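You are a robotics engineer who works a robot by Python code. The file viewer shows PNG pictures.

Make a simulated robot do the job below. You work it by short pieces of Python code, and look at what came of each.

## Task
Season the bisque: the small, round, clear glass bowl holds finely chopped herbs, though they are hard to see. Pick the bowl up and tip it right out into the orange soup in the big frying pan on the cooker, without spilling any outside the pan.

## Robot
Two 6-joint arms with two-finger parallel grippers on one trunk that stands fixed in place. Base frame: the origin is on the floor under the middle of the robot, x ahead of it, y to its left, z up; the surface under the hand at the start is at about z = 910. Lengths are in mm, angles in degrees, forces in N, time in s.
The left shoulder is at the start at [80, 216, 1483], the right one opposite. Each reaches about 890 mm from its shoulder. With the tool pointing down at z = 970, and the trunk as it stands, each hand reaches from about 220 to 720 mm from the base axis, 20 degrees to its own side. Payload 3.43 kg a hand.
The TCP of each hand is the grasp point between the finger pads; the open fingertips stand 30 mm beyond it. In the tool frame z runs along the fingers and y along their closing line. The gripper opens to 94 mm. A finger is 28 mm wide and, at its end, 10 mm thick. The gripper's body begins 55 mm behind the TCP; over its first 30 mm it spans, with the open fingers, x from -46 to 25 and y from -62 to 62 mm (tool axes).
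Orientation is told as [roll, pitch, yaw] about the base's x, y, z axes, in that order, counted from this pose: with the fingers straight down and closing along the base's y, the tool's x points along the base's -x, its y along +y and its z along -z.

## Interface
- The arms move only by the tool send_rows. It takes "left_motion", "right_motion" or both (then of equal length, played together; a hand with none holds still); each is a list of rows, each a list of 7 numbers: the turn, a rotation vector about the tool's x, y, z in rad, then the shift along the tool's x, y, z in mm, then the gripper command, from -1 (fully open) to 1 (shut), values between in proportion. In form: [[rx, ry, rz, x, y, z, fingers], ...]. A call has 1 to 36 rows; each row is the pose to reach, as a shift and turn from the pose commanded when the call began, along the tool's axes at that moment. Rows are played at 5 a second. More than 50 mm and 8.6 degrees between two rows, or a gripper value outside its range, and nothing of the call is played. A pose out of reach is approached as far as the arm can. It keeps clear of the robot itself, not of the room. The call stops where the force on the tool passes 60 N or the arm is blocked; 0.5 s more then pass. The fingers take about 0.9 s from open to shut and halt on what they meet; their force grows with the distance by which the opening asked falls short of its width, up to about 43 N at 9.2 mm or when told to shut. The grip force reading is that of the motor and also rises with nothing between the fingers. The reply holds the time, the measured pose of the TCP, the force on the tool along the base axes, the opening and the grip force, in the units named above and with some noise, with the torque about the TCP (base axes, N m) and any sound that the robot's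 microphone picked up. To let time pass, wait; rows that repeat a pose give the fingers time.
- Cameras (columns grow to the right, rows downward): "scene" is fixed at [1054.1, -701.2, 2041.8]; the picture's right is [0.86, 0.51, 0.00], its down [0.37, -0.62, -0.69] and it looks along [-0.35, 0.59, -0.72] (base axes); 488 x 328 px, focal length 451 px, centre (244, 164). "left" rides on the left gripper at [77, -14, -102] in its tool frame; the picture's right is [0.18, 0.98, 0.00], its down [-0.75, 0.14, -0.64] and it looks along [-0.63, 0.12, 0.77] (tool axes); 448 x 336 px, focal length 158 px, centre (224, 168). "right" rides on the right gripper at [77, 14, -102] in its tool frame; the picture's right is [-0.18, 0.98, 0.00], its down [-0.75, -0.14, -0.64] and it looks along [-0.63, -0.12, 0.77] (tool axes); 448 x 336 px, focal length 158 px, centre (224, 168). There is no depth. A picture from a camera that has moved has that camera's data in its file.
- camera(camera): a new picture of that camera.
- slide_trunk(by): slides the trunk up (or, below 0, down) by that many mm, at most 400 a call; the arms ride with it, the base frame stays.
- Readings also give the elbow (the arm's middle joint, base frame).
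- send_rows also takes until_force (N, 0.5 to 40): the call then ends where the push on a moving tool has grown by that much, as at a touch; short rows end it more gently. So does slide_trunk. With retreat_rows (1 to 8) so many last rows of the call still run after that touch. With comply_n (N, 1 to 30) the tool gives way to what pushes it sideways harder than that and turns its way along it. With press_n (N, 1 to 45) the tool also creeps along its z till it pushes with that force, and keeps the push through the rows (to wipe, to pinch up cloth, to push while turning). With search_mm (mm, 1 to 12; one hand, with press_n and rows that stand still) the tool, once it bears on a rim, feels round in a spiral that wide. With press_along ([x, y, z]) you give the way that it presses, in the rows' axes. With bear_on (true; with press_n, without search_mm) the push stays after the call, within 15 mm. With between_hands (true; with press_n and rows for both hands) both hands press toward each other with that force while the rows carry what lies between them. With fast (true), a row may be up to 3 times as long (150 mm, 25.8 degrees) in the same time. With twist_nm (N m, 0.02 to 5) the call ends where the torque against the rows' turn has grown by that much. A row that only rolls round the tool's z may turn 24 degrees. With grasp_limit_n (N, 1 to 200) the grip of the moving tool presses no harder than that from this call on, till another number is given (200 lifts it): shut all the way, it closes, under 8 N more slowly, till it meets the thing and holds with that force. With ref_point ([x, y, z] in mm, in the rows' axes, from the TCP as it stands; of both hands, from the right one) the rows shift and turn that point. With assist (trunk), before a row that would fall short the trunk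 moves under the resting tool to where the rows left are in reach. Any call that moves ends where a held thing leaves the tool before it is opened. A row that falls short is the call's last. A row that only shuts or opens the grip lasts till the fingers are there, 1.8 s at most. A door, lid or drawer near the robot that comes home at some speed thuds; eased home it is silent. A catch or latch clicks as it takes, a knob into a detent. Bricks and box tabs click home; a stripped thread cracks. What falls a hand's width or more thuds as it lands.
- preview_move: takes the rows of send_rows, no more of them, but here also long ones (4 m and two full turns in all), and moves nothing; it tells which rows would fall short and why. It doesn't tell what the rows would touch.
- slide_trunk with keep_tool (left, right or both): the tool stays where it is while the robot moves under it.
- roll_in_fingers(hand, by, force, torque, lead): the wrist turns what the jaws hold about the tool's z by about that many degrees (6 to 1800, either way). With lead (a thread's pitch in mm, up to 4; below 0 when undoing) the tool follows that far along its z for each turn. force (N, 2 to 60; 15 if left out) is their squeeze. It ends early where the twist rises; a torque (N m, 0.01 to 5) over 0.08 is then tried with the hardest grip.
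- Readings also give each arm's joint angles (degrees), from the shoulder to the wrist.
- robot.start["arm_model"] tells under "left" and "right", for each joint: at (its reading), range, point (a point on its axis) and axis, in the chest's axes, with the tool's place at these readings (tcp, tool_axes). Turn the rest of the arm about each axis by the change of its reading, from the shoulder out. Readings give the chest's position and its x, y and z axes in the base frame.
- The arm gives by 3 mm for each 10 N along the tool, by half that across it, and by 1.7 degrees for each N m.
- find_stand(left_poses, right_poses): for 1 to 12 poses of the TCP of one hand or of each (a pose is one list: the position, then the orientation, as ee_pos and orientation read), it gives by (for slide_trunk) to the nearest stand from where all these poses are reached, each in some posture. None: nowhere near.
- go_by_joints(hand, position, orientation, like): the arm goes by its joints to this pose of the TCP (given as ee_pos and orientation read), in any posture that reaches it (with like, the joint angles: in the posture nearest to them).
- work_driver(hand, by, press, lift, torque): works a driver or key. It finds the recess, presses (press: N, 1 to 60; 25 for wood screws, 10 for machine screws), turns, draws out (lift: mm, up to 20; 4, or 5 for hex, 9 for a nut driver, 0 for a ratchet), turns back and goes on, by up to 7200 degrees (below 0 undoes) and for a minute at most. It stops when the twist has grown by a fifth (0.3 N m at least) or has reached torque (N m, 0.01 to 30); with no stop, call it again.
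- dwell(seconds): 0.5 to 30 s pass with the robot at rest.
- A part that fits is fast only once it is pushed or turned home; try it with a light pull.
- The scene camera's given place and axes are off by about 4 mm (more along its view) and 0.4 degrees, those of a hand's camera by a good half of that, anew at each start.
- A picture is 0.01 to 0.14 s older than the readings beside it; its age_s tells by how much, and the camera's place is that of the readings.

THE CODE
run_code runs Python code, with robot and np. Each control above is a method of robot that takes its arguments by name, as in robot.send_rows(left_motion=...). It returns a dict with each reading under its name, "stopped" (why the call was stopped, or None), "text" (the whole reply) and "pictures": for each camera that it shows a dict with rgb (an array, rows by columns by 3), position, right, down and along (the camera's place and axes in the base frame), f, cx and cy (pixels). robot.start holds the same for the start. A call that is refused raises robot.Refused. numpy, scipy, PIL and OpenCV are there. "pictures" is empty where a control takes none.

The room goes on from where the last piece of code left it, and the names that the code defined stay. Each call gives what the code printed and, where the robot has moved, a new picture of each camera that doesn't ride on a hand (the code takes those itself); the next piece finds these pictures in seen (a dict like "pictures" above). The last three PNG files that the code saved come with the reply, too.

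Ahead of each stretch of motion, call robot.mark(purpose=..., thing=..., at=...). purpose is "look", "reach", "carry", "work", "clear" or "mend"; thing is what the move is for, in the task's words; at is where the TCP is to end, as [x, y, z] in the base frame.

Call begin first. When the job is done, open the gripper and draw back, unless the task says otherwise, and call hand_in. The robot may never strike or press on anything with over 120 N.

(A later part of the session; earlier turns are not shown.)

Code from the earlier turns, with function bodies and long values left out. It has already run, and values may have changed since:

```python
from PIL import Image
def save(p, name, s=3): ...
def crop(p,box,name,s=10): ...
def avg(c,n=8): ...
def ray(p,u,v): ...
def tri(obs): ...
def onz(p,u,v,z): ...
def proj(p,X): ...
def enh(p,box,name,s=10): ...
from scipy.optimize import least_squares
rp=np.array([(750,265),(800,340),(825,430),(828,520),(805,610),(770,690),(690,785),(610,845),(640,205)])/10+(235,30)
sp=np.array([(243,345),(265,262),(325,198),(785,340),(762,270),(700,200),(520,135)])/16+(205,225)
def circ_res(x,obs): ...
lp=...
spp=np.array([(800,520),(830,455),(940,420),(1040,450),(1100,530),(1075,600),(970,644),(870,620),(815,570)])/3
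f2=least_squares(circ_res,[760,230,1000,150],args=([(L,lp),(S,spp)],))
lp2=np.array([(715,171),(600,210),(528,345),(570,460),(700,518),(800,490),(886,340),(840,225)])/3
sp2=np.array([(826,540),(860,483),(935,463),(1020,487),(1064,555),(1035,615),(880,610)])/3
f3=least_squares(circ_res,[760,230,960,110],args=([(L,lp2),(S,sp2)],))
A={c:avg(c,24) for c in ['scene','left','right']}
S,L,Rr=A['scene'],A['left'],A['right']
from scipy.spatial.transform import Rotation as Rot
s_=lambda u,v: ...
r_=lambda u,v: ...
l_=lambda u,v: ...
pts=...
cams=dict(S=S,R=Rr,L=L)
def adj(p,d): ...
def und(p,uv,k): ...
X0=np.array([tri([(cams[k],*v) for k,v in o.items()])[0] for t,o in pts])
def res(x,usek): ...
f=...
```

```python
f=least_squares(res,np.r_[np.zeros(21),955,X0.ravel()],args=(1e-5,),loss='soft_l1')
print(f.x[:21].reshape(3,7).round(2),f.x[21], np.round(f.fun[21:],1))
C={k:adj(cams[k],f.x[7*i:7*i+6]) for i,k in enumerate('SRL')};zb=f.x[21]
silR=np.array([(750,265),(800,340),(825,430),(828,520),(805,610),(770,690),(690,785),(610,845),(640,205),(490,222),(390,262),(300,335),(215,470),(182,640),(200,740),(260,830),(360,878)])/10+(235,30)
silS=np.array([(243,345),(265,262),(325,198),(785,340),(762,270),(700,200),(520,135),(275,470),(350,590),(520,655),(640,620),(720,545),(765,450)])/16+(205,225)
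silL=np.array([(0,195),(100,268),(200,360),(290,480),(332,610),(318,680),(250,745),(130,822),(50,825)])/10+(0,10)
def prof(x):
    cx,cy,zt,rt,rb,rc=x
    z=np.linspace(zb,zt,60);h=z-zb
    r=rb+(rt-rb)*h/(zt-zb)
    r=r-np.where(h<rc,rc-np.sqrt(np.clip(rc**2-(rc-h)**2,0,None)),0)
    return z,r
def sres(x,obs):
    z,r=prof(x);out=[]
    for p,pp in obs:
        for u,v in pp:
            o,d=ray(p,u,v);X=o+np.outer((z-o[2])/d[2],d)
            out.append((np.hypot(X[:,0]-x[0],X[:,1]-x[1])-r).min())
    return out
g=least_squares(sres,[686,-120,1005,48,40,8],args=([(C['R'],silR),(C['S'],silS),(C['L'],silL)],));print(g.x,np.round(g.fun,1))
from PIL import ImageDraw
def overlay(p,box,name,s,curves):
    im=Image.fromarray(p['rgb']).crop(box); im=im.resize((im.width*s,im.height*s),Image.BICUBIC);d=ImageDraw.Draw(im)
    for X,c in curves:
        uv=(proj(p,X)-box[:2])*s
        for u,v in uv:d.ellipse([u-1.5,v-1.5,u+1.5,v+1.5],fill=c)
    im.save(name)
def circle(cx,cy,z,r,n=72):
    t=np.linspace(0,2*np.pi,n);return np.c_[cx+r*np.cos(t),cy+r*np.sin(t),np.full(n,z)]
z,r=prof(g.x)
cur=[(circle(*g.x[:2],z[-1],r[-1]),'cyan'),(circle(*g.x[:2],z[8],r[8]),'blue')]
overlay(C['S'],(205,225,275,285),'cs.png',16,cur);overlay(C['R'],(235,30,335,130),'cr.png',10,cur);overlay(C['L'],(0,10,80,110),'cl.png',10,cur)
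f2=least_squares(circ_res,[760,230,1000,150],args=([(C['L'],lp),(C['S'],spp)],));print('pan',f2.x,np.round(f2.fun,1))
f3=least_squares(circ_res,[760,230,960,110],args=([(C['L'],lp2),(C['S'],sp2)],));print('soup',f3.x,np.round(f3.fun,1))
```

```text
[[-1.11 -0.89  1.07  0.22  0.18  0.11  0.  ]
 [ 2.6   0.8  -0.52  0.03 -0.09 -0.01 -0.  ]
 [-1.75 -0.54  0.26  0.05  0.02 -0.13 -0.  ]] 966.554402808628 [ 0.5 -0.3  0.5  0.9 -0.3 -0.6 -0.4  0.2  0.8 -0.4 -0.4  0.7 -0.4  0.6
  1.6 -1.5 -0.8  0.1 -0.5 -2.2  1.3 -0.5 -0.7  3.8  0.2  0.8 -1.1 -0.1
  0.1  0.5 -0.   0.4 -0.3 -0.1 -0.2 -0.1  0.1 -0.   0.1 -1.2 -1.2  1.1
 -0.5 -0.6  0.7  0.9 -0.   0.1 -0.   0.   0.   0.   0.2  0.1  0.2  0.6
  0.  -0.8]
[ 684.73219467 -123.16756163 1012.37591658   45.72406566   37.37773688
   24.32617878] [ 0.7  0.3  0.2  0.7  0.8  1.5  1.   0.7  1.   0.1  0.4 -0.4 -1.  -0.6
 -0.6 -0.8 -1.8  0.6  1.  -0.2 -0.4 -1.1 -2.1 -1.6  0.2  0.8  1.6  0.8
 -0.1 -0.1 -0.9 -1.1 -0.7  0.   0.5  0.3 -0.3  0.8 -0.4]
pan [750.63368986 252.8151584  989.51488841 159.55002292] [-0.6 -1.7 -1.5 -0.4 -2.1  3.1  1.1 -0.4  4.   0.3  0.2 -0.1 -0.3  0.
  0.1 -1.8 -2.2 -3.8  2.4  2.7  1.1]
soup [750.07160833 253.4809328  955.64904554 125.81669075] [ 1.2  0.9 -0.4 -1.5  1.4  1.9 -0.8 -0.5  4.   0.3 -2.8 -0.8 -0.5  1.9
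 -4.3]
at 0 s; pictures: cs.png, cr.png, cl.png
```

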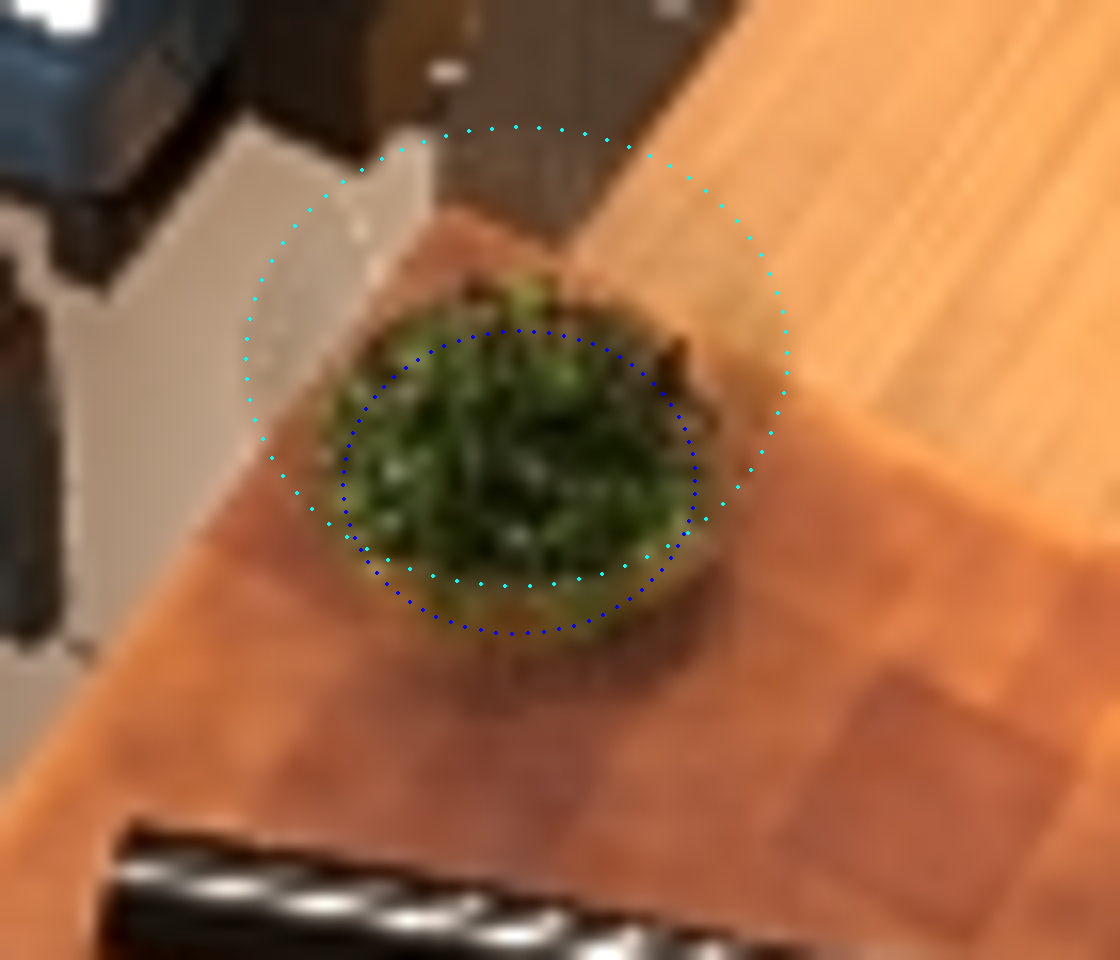

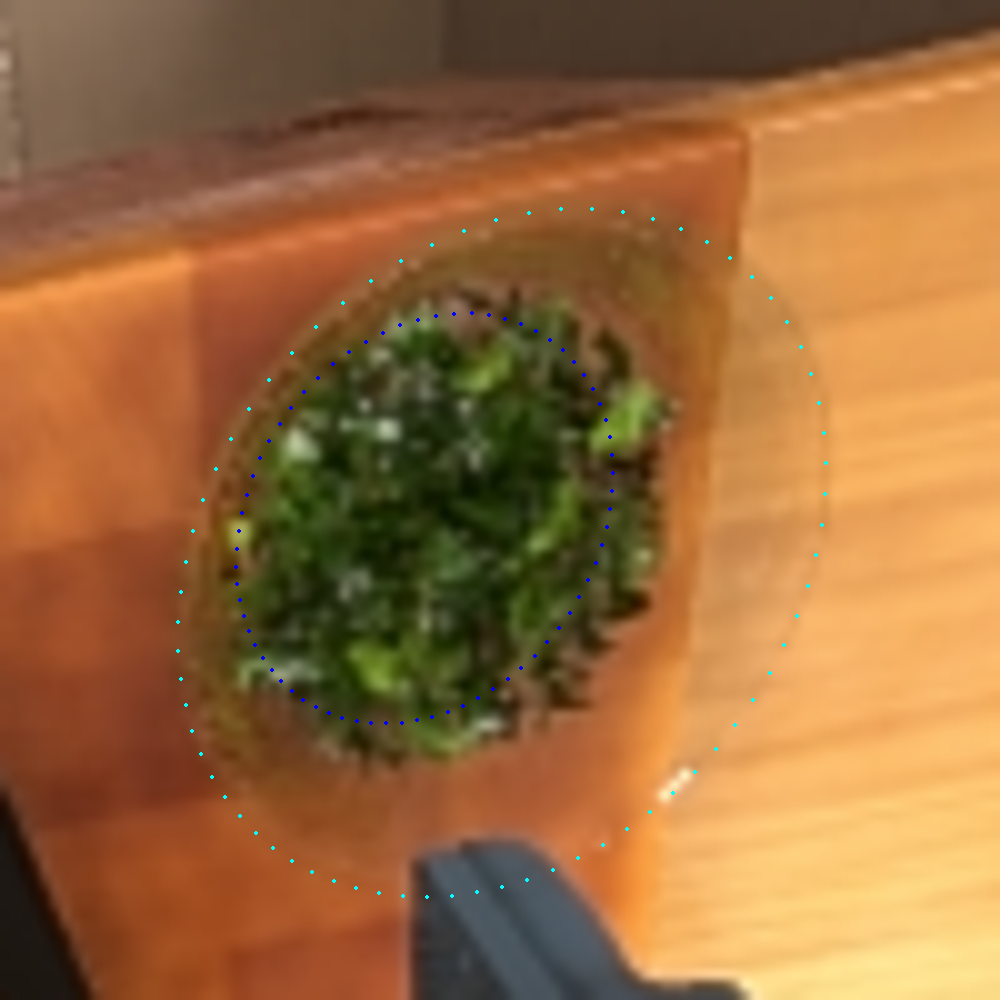

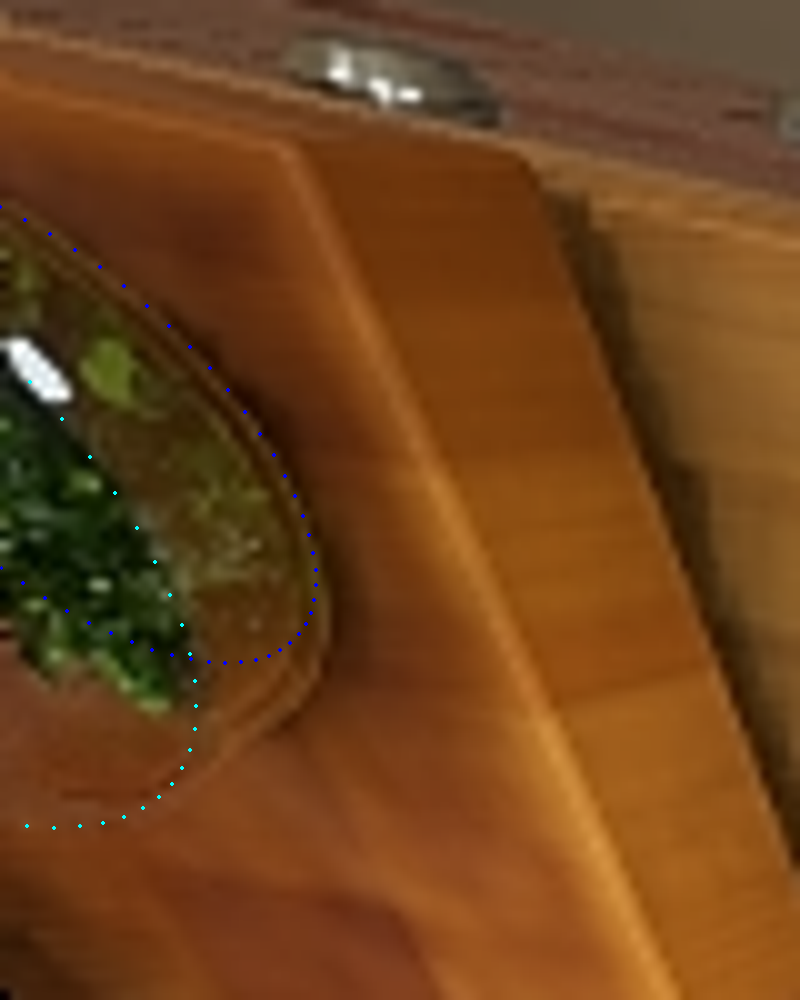

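```python
crop(Rr,(95,105,365,215),'cr.png',5)
am=robot.start['arm_model']
def fk(side,q,chest=np.array([0,0,1482.8])):
    m=am[side];R=np.eye(3);t=np.zeros(3);pts=[]
    for i in range(7):
        ax=np.array(m['axis'][i]);p=np.array(m['point'][i])
        pts.append(R@p+t+chest)
        if np.linalg.norm(ax)<.5:continue
        Ri=Rot.from_rotvec(ax/np.linalg.norm(ax)*np.radians(q[i]-m['at'][i])).as_matrix()
        t=t+R@(p-Ri@p);R=R@Ri
    return R@np.array(m['tcp'])+t+chest,R@np.array(m['tool_axes']).T,pts
R0=np.diag([-1.,1,-1])
def ori2R(o):return Rot.from_euler('xyz',o,degrees=True).as_matrix()@R0
def R2ori(R):return Rot.from_matrix(R@R0.T).as_euler('xyz',degrees=True)
def ik(side,p,R,q0,cz=1482.8):
    idx=[0,1,3,4,5,6];rg=np.array(am[side]['range'])[idx]
    def full(x):q=np.zeros(7);q[idx]=x;return q
    def r(x):
        pp,RR,_=fk(side,full(x),np.array([0,0,cz]));return np.r_[pp-p,300*Rot.from_matrix(RR@R.T).as_rotvec()]
    s=least_squares(r,np.clip(np.array(q0)[idx],rg[:,0]+.01,rg[:,1]-.01),bounds=(rg[:,0],rg[:,1]))
    return full(s.x),np.linalg.norm(s.fun)
def grip(yaw,inc,roll=0):
    return ori2R([0,-(90-inc),yaw])@Rot.from_euler('z',roll,degrees=True).as_matrix()
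print(grip(0,15).round(2), grip(0,15,-90).round(2))
for cz in (1483,1400,1330):
  for inc in (15,20):
    q=[0,20,0,60,0,0,0]
    for nm,p,R in [('pre',[590,-137,1040],grip(9,inc)),('grasp',[680,-124,990],grip(9,inc)),('pour',[755,215,1070],grip(33,inc)),('pour2',[760,240,1070],grip(33,inc,-140))]:
        q,e=ik('right',np.array(p),R,q,cz);print(cz,inc,nm,q.round(0),round(e,1))
print('saucepan handle',onz(C['S'],1028/3,138/3,1050),onz(C['S'],1028/3,138/3,1100),'saucepan',onz(C['S'],1112/3,230/3,1020))
print('cooker front',onz(C['S'],690/3,570/3,915),onz(C['S'],1000/3,187/3,915))
for z in (990,1010,1030,1050):print('handle',onz(C['S'],620/3,412/3,z).round(),onz(C['S'],760/3,462/3,z).round())
print('rivets',onz(C['L'],732/3,130/3,975))
```

```text
[[-0.26  0.    0.97]
 [ 0.    1.    0.  ]
 [-0.97  0.   -0.26]] [[-0.   -0.26  0.97]
 [-1.    0.    0.  ]
 [-0.   -0.97 -0.26]]
1483 15 pre [ -9.  -6.   0.  98.   1. -17.  -1.] 0.0
1483 15 grasp [-9. 11.  0. 70.  5. -5. -5.] 0.0
1483 15 pour [-32.  53.   0.  12.  -4.   8.   4.] 18.2
1483 15 pour2 [ -34.   54.    0.   14. -164.   -7.   24.] 33.6
1483 20 pre [ -9.  -5.   0. 100.   1. -25.  -1.] 0.0
1483 20 grasp [ -9.  11.   0.  73.   2. -13.  -2.] 0.0
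1483 20 pour [-32.  55.   0.  12. -14.   2.  13.] 14.5
1483 20 pour2 [ -34.   56.    0.   12. -147.   -2.    7.] 30.0
1400 15 pre [ -9.  -5.   0. 112.   1. -32.  -1.] 0.0
1400 15 grasp [ -9.   8.   0.  87.   1. -21.  -1.] 0.0
1400 15 pour [-32.  46.   0.  40.   3. -12.  -3.] 0.0
1400 15 pour2 [ -34.   54.    0.   25.  -14.   -4. -126.] 0.0
1400 20 pre [ -9.  -4.   0. 114.   1. -40.  -1.] 0.0
1400 20 grasp [ -9.   9.   0.  89.   1. -29.  -1.] 0.0
1400 20 pour [-32.  47.   0.  42.   2. -19.  -2.] 0.0
1400 20 pour2 [ -34.   66.    0.    2. -147.   -2.    7.] 2.9
1330 15 pre [ -9.  -2.   0. 122.   1. -45.  -0.] 0.0
1330 15 grasp [ -9.   9.   0.  99.   1. -33.  -1.] 0.0
1330 15 pour [-32.  45.   0.  55.   1. -25.  -1.] 0.0
1330 15 pour2 [ -34.   50.    0.   46.   -3.  -21. -137.] 0.0
1330 20 pre [ -9.   0.   0. 123.   0. -53.  -0.] 0.0
1330 20 grasp [ -9.  11.   0. 100.   1. -41.  -1.] 0.0
1330 20 pour [-32.  47.   0.  55.   1. -32.  -1.] 0.0
1330 20 pour2 [ -34.   51.    0.   46.   -2.  -28. -138.] 0.0
saucepan handle [ 560.53137307  909.13652075 1050.        ] [ 585.33091519  827.99694375 1100.        ] saucepan [ 724.18330085  805.43419727 1020.        ]
cooker front [513.32682653 108.4141198  915.        ] [509.7847588  979.85444883 915.        ]
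handle [353. 216. 990.] [532. 228. 990.]
handle [ 366.  199. 1010.] [ 542.  210. 1010.]
handle [ 379.  181. 1030.] [ 552.  193. 1030.]
handle [ 393.  164. 1050.] [ 562.  175. 1050.]
rivets [606.20105972 232.62440509 975.        ]
at 0 s; pictures: cr.png
```

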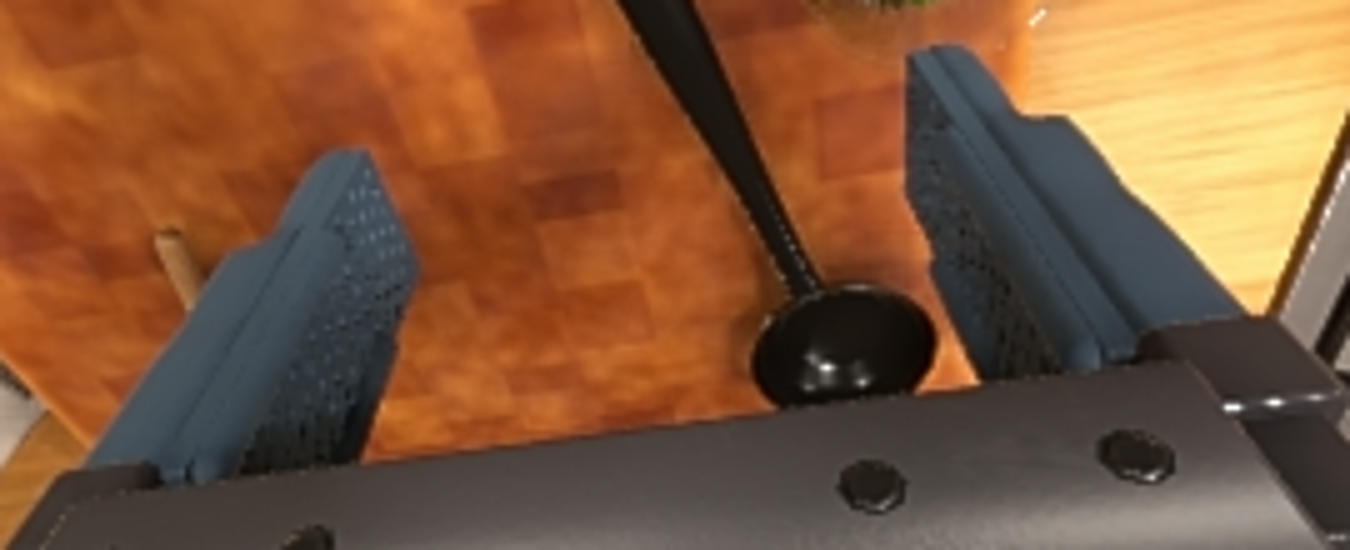

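```python
st=robot.camera(camera='scene');print(st.keys())
pR=np.array(robot.start['right_ee_pos']);RR=ori2R(robot.start['right_orientation'])
def tool_on_y(p,u,v,y,pT,RT):
    o,d=ray(p,u,v);o=RT.T@(o-pT);d=RT.T@d;return (o+d*(y-o[1])/d[1]).round(1)
for (u,v),y in [((366,152),-47),((420,270),-47),((398,335),-47),((365,460),-47),((335,232),-47),((240,465),-47),((908,58),47),((906,190),47),((932,262),47),((978,380),47),((950,125),47),((1065,365),47)]:
    print(tool_on_y(Rr,u/5+95,v/5+105,y,pR,RR))
crop(S,(190,30,488,240),'cs.png',5)
```

```text
dict_keys(['stopped', 'text', 'taken', 'pictures'])
[ 17.5 -47.   28.5]
[ -9.5 -47.   28.4]
[ -9.9 -47.    8.9]
[-12.9 -47.  -18.2]
[ 15.1 -47.    6.1]
[ 11.  -47.  -38.5]
[21.3 47.  19.5]
[-2.3 47.  18.6]
[-5.7 47.   1.9]
[ -9.   47.  -21.6]
[20.9 47.  -2.5]
[ 14.4  47.  -42.8]
at 0 s; pictures: cs.png
```

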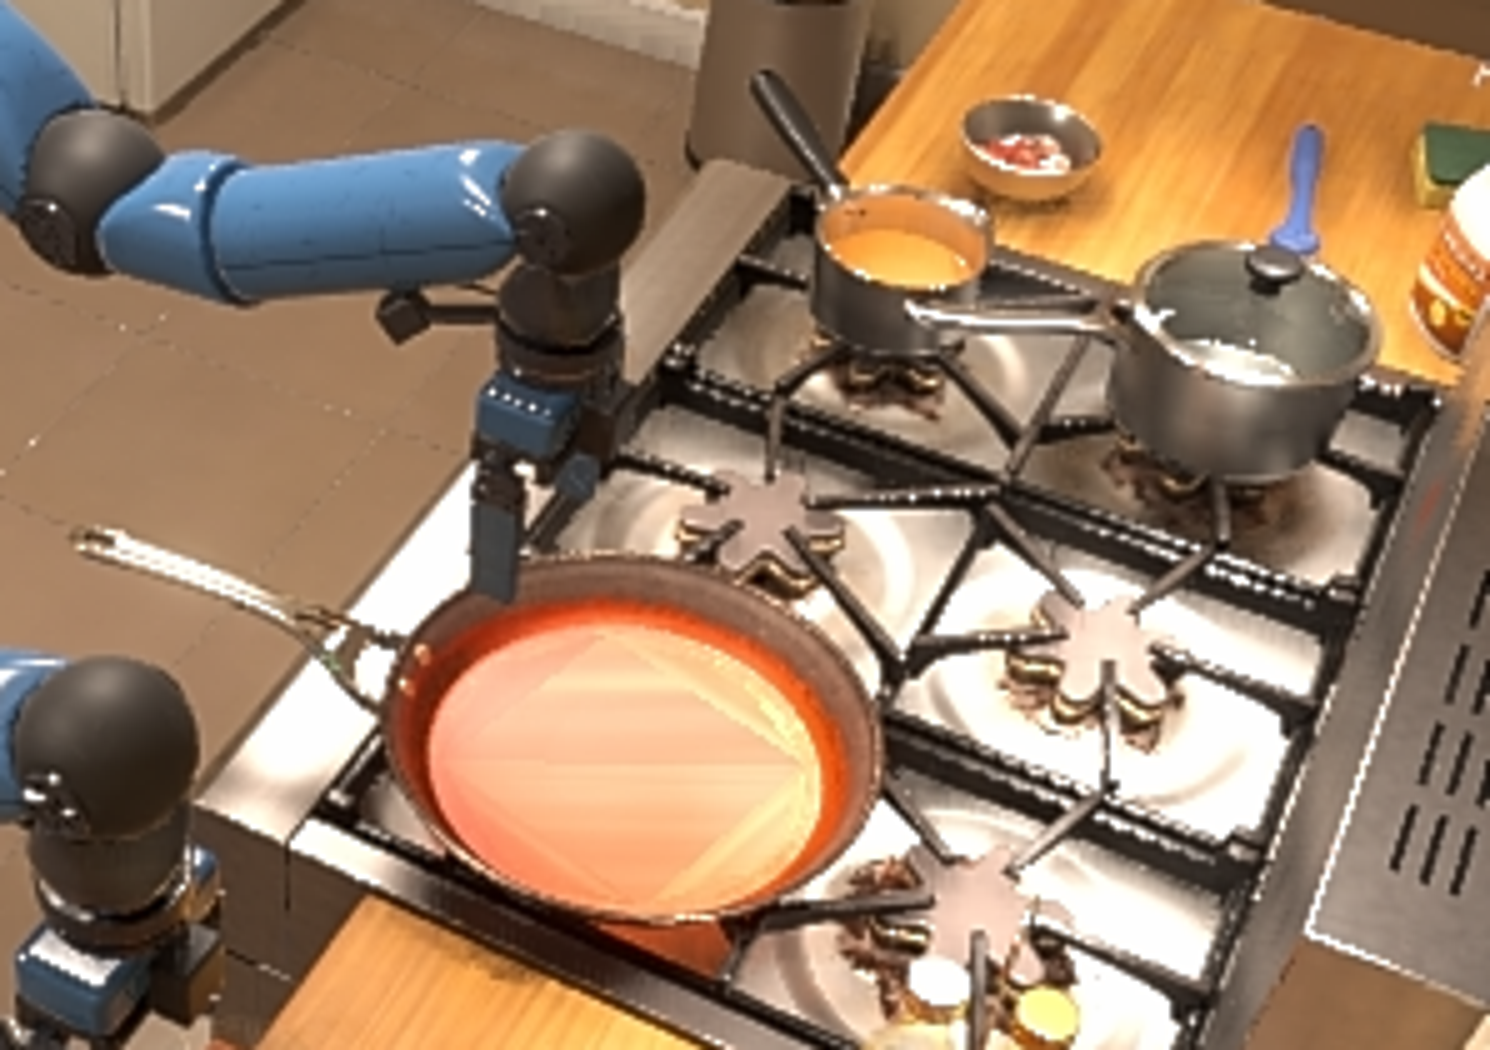

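```python
from scipy.spatial.transform import Slerp
cmd={s:(np.array(robot.start[s+'_ee_pos'],float),ori2R(robot.start[s+'_orientation'])) for s in('left','right')}
def ease(n):
    t=np.arange(1,n+1)/n;return .5-.5*np.cos(np.pi*t)
def line(a,b,n):
    sl=Slerp([0,1],Rot.from_matrix([a[1],b[1]]))
    return [(a[0]+(np.array(b[0])-a[0])*s,sl(min(s,1)).as_matrix()) for s in ease(n)]
def rows(side,poses,g):
    p0,Rz=cmd[side];g=np.broadcast_to(g,len(poses))
    return [[float(v) for v in np.r_[Rot.from_matrix(Rz.T@R).as_rotvec(),Rz.T@(p-p0),gi]] for (p,R),gi in zip(poses,g)]
def show(r,sides=('right',)):
    print('t',r.get('time'),'stopped',r['stopped'])
    for s in sides:
        print({k[len(s)+1:]:v for k,v in r.items() if k.startswith(s)})
    print({k:v for k,v in r.items() if not k.startswith(('left','right')) and k not in('text','pictures','time','stopped','chest axes')})
pr=line(cmd['right'],(np.array([595,-137,1145.]),grip(9,15)),16)
pl=line(cmd['left'],(np.array([600,480,1240.]),ori2R([0,-45,-15])),16)
for side,pp in(('right',pr),('left',pl)):
    q=robot.start[side+'_joint angles']
    for p,R in pp[::3]:
        q,e=ik(side,p,R,q);print(side,q.round(),round(e,1),fk(side,q)[2][3].round())
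print(robot.preview_move(right_motion=rows('right',pr,-1),left_motion=rows('left',pl,-1))['text'])
print(robot.find_stand(right_poses=[[680,-124,990,*R2ori(grip(9,15))],[755,215,1070,*R2ori(grip(33,15))],[760,240,1070,*R2ori(grip(33,15,-140))]])['text'])
```

```text
right [  -0.   48.    0.   66.    0. -114.    0.] 0.0 [ 375. -215. 1270.]
right [  -1.   40.    0.   81.    1. -110.    0.] 0.0 [ 340. -212. 1228.]
right [ -3.  25.   0. 101.   2. -97.   0.] 0.0 [ 269. -207. 1172.]
right [ -5.  10.   0. 114.   2. -72.  -0.] 0.0 [ 178. -207. 1132.]
right [ -7.  -1.   0. 116.   1. -46.  -1.] 0.0 [ 113. -211. 1120.]
right [ -8.  -4.   0. 115.   1. -36.  -1.] 0.0 [  93. -214. 1119.]
left [   0.   49.    0.   67.   -0. -115.   -0.] 0.2 [ 377.  217. 1273.]
left [   4.   44.    0.   77.    2. -115.   -6.] 1.0 [ 358.  236. 1249.]
left [  13.   38.    0.   92.    8. -113.  -15.] 0.0 [ 325.  273. 1220.]
left [  25.   34.    0.  100.   19. -107.  -25.] 0.0 [ 290.  313. 1202.]
left [  35.   33.    0.  101.   31. -102.  -34.] 0.0 [ 265.  345. 1197.]
left [  38.   33.    0.  100.   35. -100.  -37.] 0.0 [ 257.  356. 1198.]
every row is in reach
by: -400.0
at 0 s; pictures: scene
```

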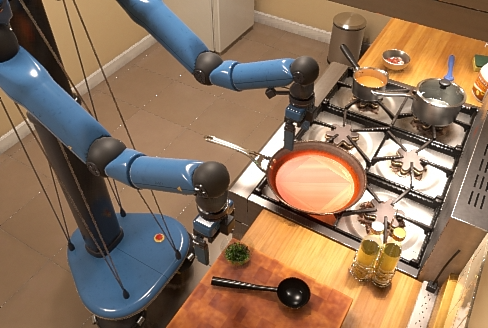

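```python
for p,R in [([680,-124,990],grip(9,15)),([755,215,1070],grip(33,15)),([760,240,1070],grip(33,15,-140)),([755,-646,1070],grip(-33,15)),([760,-671,1070],grip(-33,15,-140)),([850,65,1070],grip(20,15,-140))]:
    print(p,robot.find_stand(right_poses=[[*p,*R2ori(R)]])['text'])
```

```text
[680, -124, 990] by: -100.0
[755, 215, 1070] by: -400.0
[760, 240, 1070] by: -400.0
[755, -646, 1070] by: -300.0
[760, -671, 1070] by: -300.0
[850, 65, 1070] by: -300.0
at 0 s; pictures: scene
```

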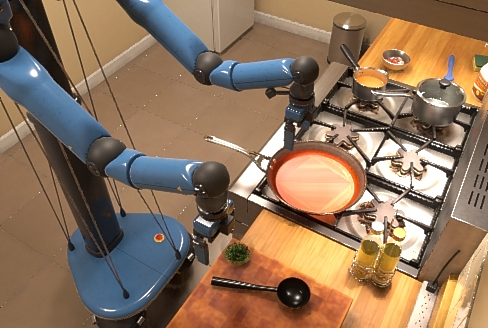

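```python
for dz in (100,140,180):
    up=np.array([0,0,dz])
    pp=[pr[-1],(np.array([680,-124,990])+up,grip(9,15)),(np.array([755,215,1070])+up,grip(33,15)),(np.array([758,225,1070])+up,grip(33,15,-70)),(np.array([760,240,1070])+up,grip(33,15,-140))]
    print(dz,robot.preview_move(right_motion=rows('right',pp,-1),left_motion=rows('left',[pl[-1]]*5,-1))['text'])
```

```text
100 every row is in reach
140 every row is in reach
180 every row is in reach
at 0 s; pictures: scene
```

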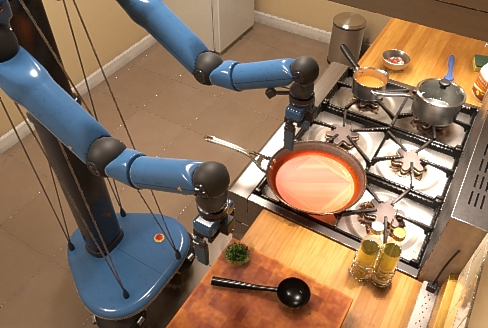

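```python
pr=line(cmd['right'],(np.array([595,-137,1163.]),grip(9,15)),16)
pl=line(cmd['left'],(np.array([600,480,1250.]),ori2R([0,-45,-15])),16)
robot.mark(purpose='reach',thing='small clear glass bowl of herbs',at=[595,-137,1023])
r=robot.send_rows(right_motion=rows('right',pr,-1),left_motion=rows('left',pl,-1));show(r,('right','left'))
if r['stopped'] is None:
    r=robot.slide_trunk(by=-140);show(r,('right','left'))
    cmd={s:(np.array(r[s+'_ee_pos'],float),ori2R(r[s+'_orientation'])) for s in('left','right')}
    R1=avg('right',12);L1=avg('left',12);save(R1,'right.png');save(L1,'left.png');r1=r
```

```text
t 3.7 stopped None
{'ee_pos': [595.3, -136.0, 1162.2], 'orientation': [0.6, -74.9, 8.4], 'force': [0.2, -0.2, -0.2], 'moment': [0.0, 0.01, -0.01], 'opening': 94.0, 'grasp_force': 0.2, 'joint angles': [-8.5, -3.0, 0.0, 117.3, 0.9, -39.4, -0.7], 'elbow': [96.9, -211.2, 1120.4], "joints allow a turn about the tool's z of": [170.0, -170.0]}
{'ee_pos': [601.2, 480.2, 1249.3], 'orientation': [-0.1, -44.9, -15.0], 'force': [0.1, 0.0, 0.2], 'moment': [0.0, -0.02, -0.01], 'opening': 94.2, 'grasp_force': 0.2, 'joint angles': [38.4, 33.5, 0.0, 100.3, 35.3, -100.7, -36.1], 'elbow': [261.3, 358.2, 1200.2], "joints allow a turn about the tool's z of": [130.0, -200.0]}
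{'trunk travel left (down, up)': [-815.0, 25.0], 'chest position': [-0.3, -0.3, 1482.8]}
t 6.0 stopped None
{'ee_pos': [594.6, -138.2, 1022.7], 'orientation': [0.6, -74.9, 8.4], 'force': [0.4, -0.2, -0.6], 'moment': [0.0, 0.04, 0.02], 'opening': 94.0, 'grasp_force': 0.1, 'joint angles': [-8.4, -3.0, 0.0, 117.4, 1.0, -39.5, -0.8], 'elbow': [98.0, -212.4, 980.6]}
{'ee_pos': [600.4, 479.8, 1110.6], 'orientation': [-0.1, -44.9, -15.0], 'force': [0.0, -0.5, -0.2], 'moment': [-0.03, 0.04, -0.04], 'opening': 94.2, 'grasp_force': 0.0, 'joint angles': [38.4, 33.5, 0.0, 100.5, 35.3, -100.9, -36.0], 'elbow': [260.4, 358.3, 1062.4]}
{'trunk travel left (down, up)': [-675.0, 165.0], 'chest position': [-0.4, 0.5, 1343.0]}
at 6 s; pictures: scene, right.png, left.png
```

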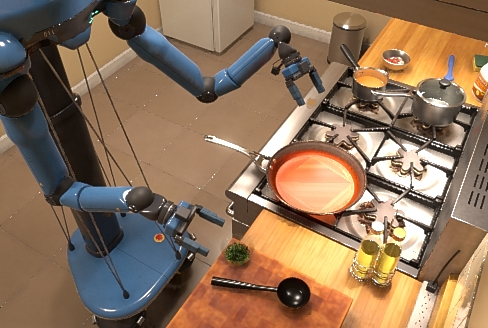

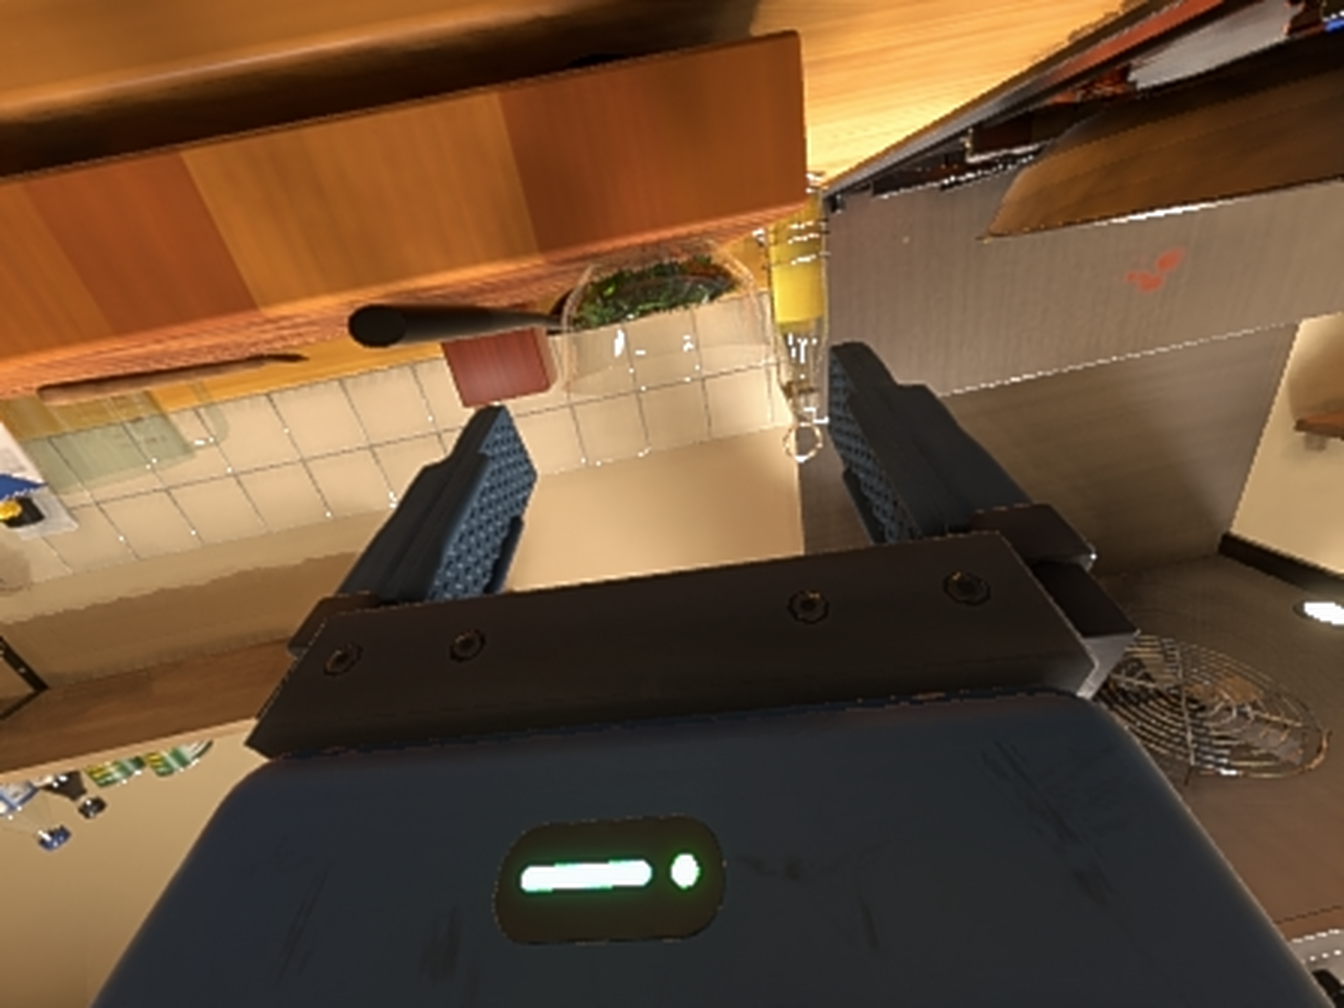

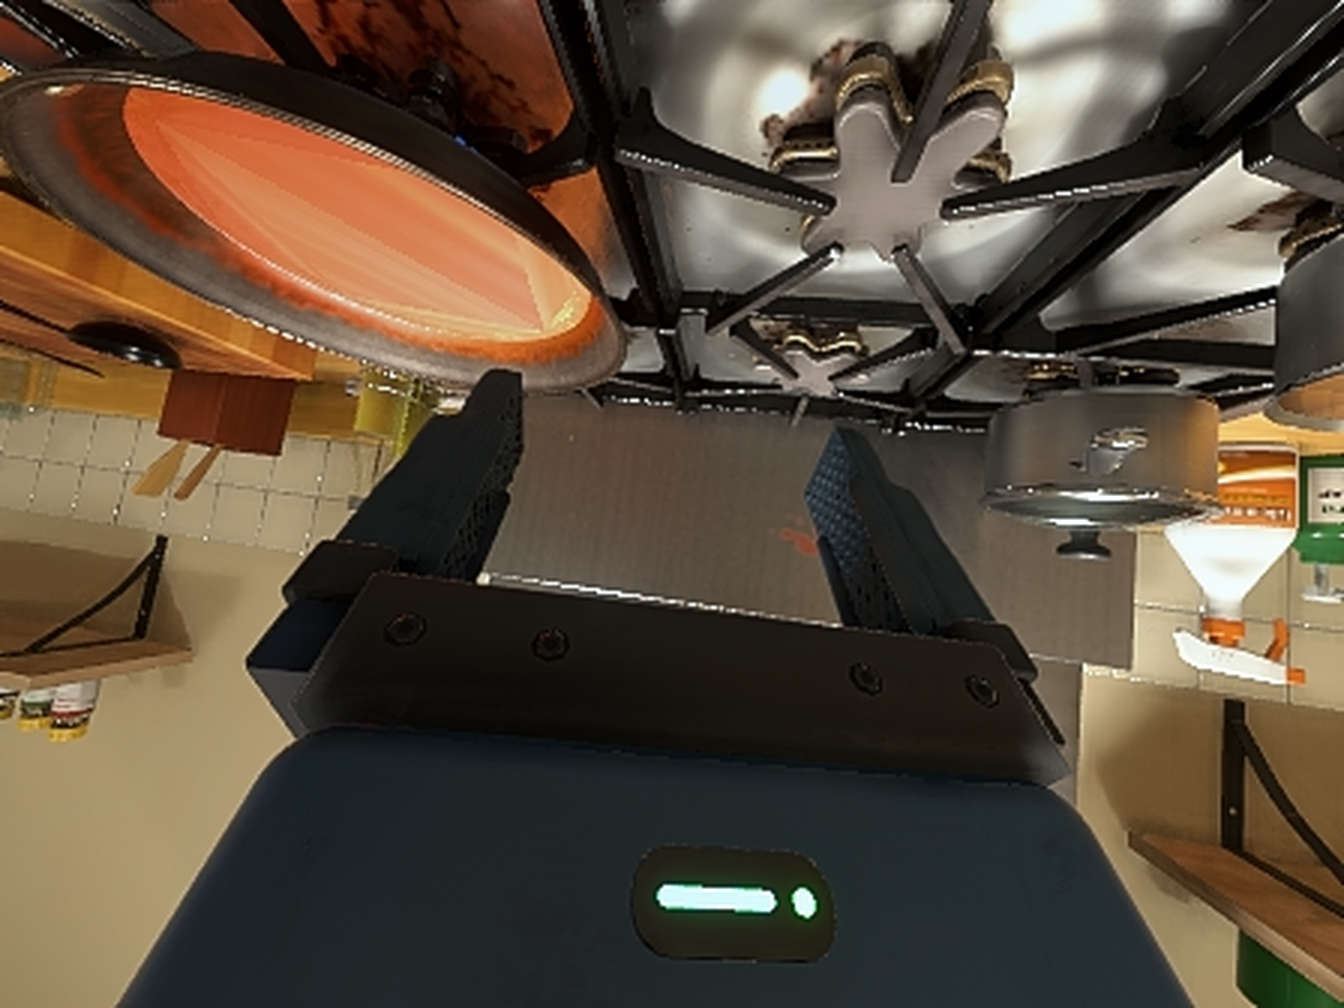

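```python
import cv2
R1=avg('right',24)
print({k:v for k,v in R1.items() if k!='rgb'})
def rect(p,c,ex,ey,xr,yr,name,s=10,grid=10,gain=1.0):
    xs=np.arange(xr[0],xr[1],1/s);ys=np.arange(yr[1],yr[0],-1/s)
    X=np.array(c)+xs[None,:,None]*ex+ys[:,None,None]*ey
    uv=proj(p,X.reshape(-1,3)).reshape(len(ys),len(xs),2).astype(np.float32)-.5
    a=cv2.remap(p['rgb'],uv[...,0],uv[...,1],cv2.INTER_CUBIC).astype(np.float32)
    b=cv2.GaussianBlur(a,(0,0),40);a=np.clip(b+(a-b)*gain,0,255).astype(np.uint8)
    im=Image.fromarray(a);d=ImageDraw.Draw(im)
    for x in range(xr[0],xr[1],grid):
        d.text(((x-xr[0])*s+2,2),str(x),fill='blue')
        for y in range(yr[0],yr[1],grid):
            u,v=(x-xr[0])*s,(yr[1]-y)*s;d.ellipse([u-1.5,v-1.5,u+1.5,v+1.5],fill='blue')
    for y in range(yr[0],yr[1],grid):d.text((4,(yr[1]-y)*s-12),str(y),fill='blue')
    im.save(name)
c=np.array([685,-123,0.]);v=c-R1['position'];v[2]=0;v/=np.linalg.norm(v);ex=np.array([v[1],-v[0],0]);print(v,ex)
rect(R1,c,ex,np.array([0,0,1.]),(-70,70),(950,1040),'cr.png',gain=2.0)
print(tri([(Rr,*r_(717,202)),(R1,806/3,203/3)]),tri([(C['L'],*l_(174,150)),(R1,806/3,203/3)]),tri([(C['S'],*s_(512,298)),(R1,806/3,203/3)]))
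print(tri([(Rr,*r_(153,452)),(R1,377/3,327/3)]),tri([(Rr,*r_(380,272)),(R1,541/3,254/3)]))
```

```text
{'position': array([ 475.1, -141. ,  975.5]), 'right': array([-0.1073,  0.9777,  0.1805]), 'down': array([-0.3954, -0.2086,  0.8945]), 'along': array([0.9122, 0.0245, 0.4091]), 'f': 158.3, 'cx': 224.0, 'cy': 168.0, 'age_s': 0.037}
[0.99634319 0.08544153 0.        ] [ 0.08544153 -0.99634319  0.        ]
(array([639.2, -76.4, 960.6]), [1.9, 1.9]) (array([642.3, -78.4, 960.8]), [1.6, 1.6]) (array([640.5, -75.8, 961.1]), [2.2, 2.2])
(array([ 666.2, -226. ,  969.3]), [0.6, 0.6]) (array([ 637.5, -159.4,  959.9]), [0.8, 0.8])
at 6 s; pictures: cr.png
```

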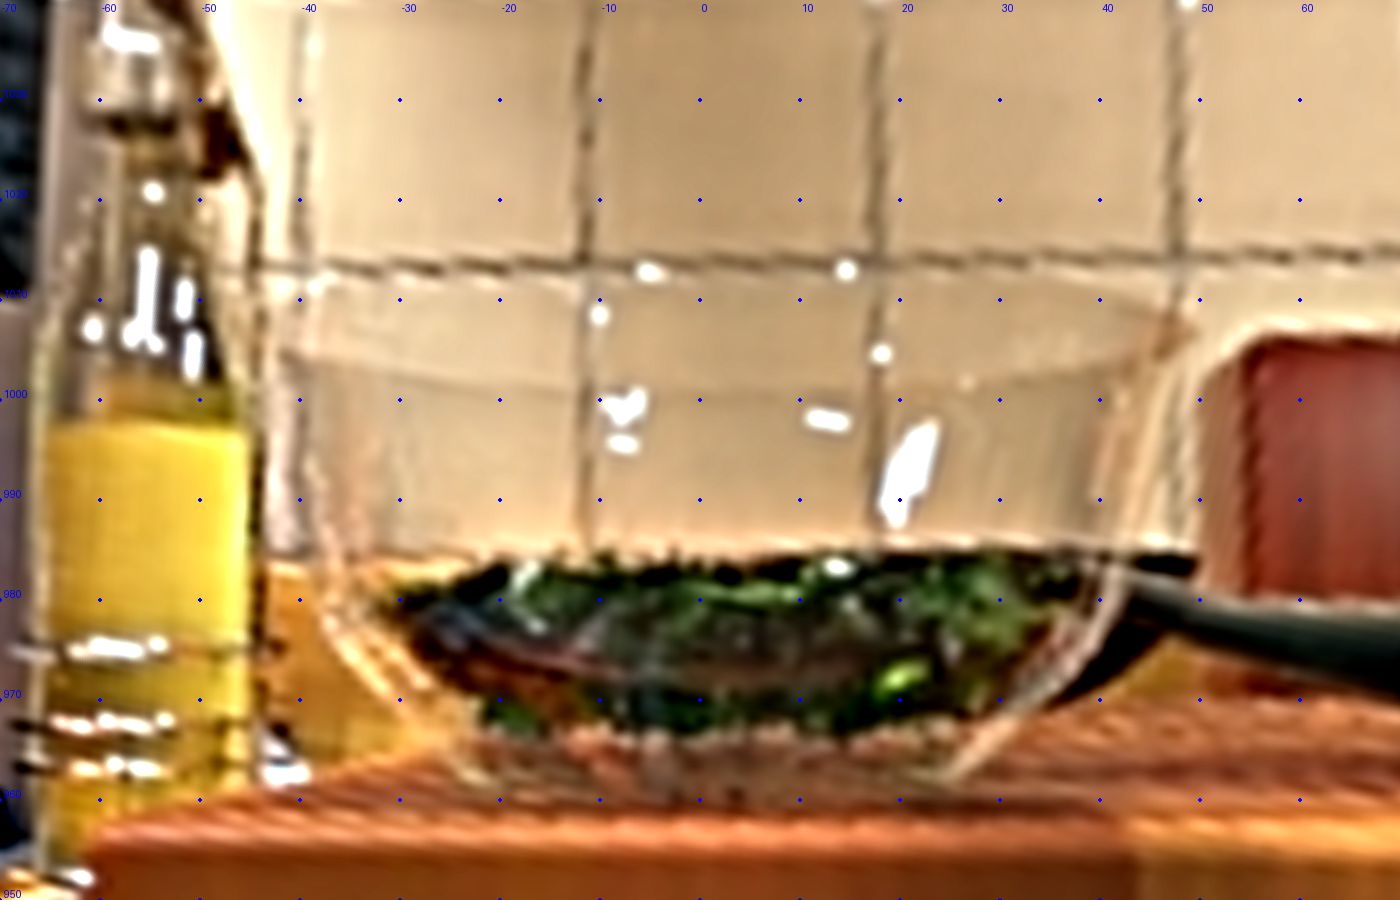

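```python
cmd['right']=(np.array([594.5,-136.8,1023.]),grip(9,15))
def bez(P,s):
    P=[np.array(p,float) for p in P]
    while len(P)>1:P=[a+(b-a)*s for a,b in zip(P,P[1:])]
    return P[0]
G=np.array([679.6,-126.5,991.]);RG=grip(9,15)
fw=np.array([np.cos(np.radians(9)),np.sin(np.radians(9)),0])
pp=[(bez([cmd['right'][0],G-55*fw+[0,0,2],G],s),RG) for s in ease(10)]
def go(pp,g,**kw):
    r=robot.send_rows(right_motion=rows('right',pp,g),**kw);show(r)
    cmd['right']=pp[-1] if r['stopped'] is None else (np.array(r['right_ee_pos'],float),ori2R(r['right_orientation']))
    return r
robot.mark(purpose='reach',thing='small clear glass bowl of herbs',at=G.tolist())
r=go(pp,-1)
R2=avg('right',12);S2=avg('scene',8)
crop(R2,(110,60,350,220),'cr.png',6);crop(S2,(170,200,300,300),'cs.png',10)
```

```text
t 8.3 stopped None
{'ee_pos': [681.4, -127.6, 990.3], 'orientation': [0.6, -74.9, 8.5], 'force': [0.1, 0.2, -0.9], 'moment': [-0.03, 0.0, 0.03], 'opening': 94.0, 'grasp_force': 0.0, 'joint angles': [-8.1, 9.1, 0.0, 97.1, 1.7, -31.3, -1.6], 'elbow': [176.8, -203.0, 992.0], "joints allow a turn about the tool's z of": [170.0, -170.0]}
{'trunk travel left (down, up)': [-675.0, 165.0], 'chest position': [-0.1, 0.5, 1342.9]}
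at 8 s; pictures: scene, cr.png, cs.png
```

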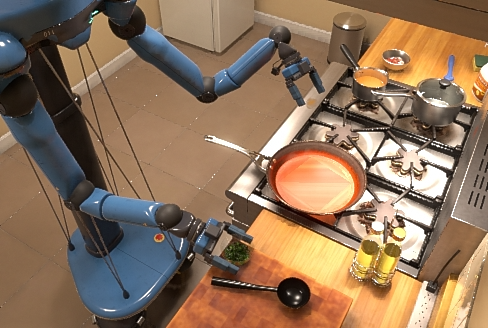

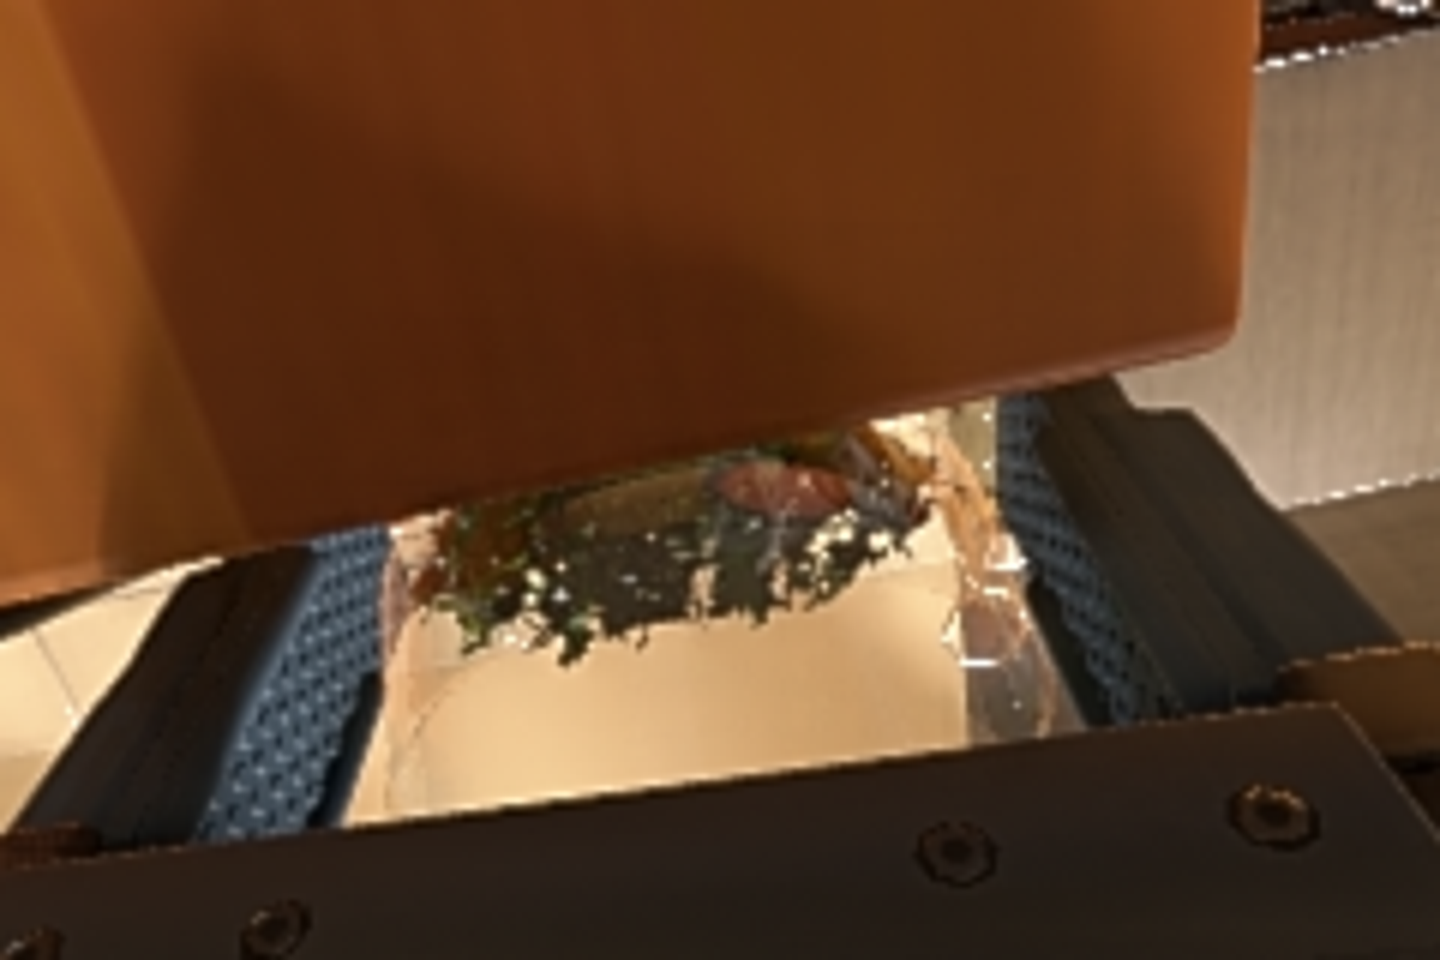

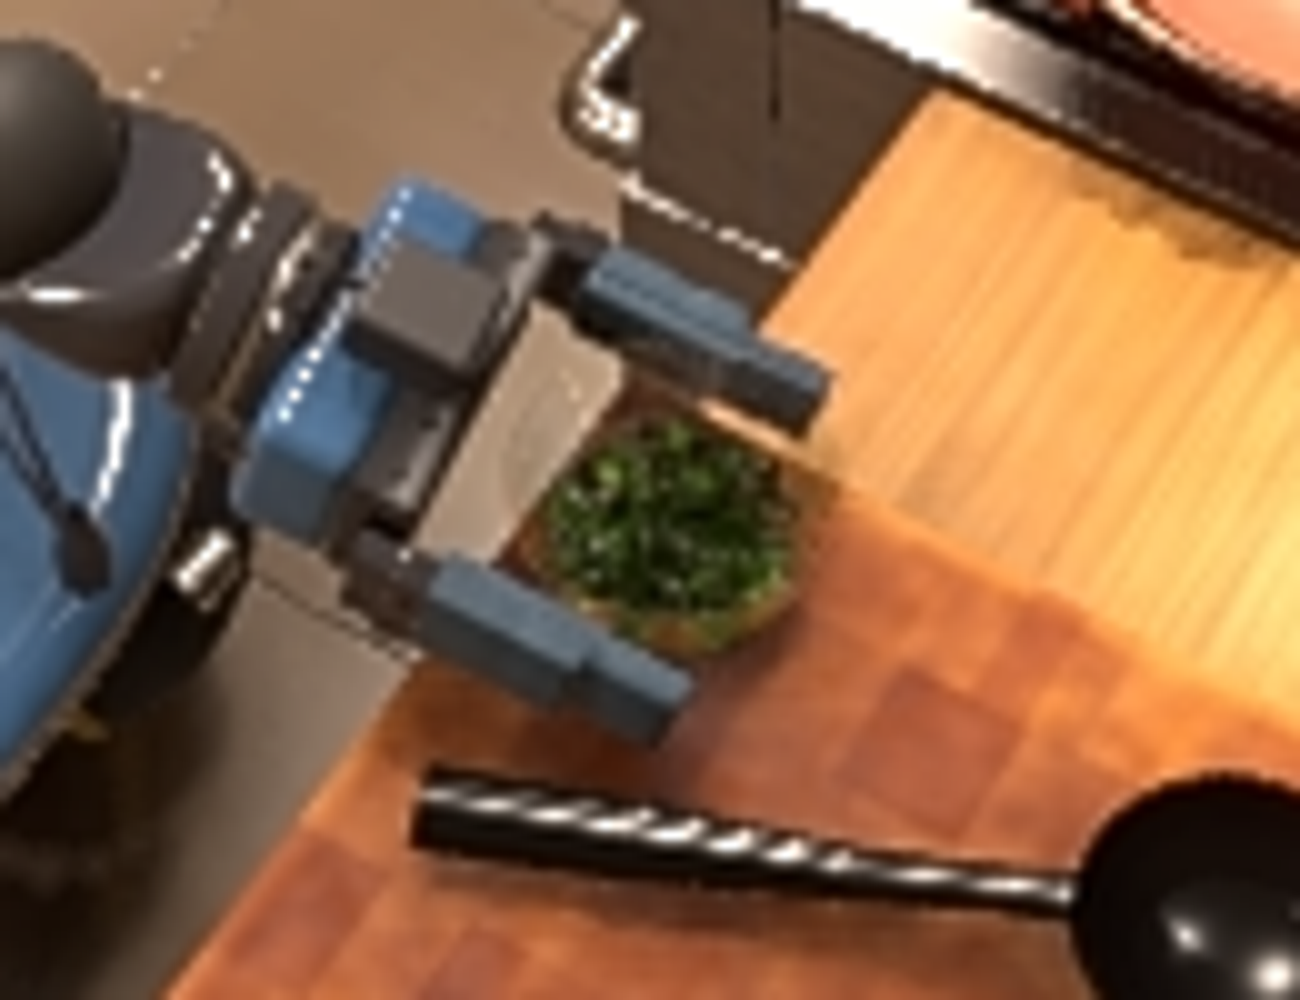

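```python
r=go([cmd['right']],1,grasp_limit_n=22)
R3=avg('right',8);S3=avg('scene',8)
crop(R3,(110,60,350,220),'cr.png',6);crop(S3,(170,200,300,300),'cs.png',10)
```

```text
t 9.4 stopped None
{'ee_pos': [681.0, -125.3, 992.0], 'orientation': [0.2, -74.9, 9.0], 'force': [0.7, -0.1, 0.4], 'mean force': [-0.03, 0.04, 0.0], 'moment': [-0.01, -0.04, 0.01], 'opening': 91.9, 'grasp_force': 20.9, 'joint angles': [-8.1, 9.0, 0.0, 97.3, 1.8, -31.4, -1.7], 'elbow': [176.8, -203.0, 992.0], "joints allow a turn about the tool's z of": [170.0, -170.0]}
{'trunk travel left (down, up)': [-675.0, 165.0], 'chest position': [-0.0, 0.6, 1342.9]}
at 9 s; pictures: scene, cr.png, cs.png
```

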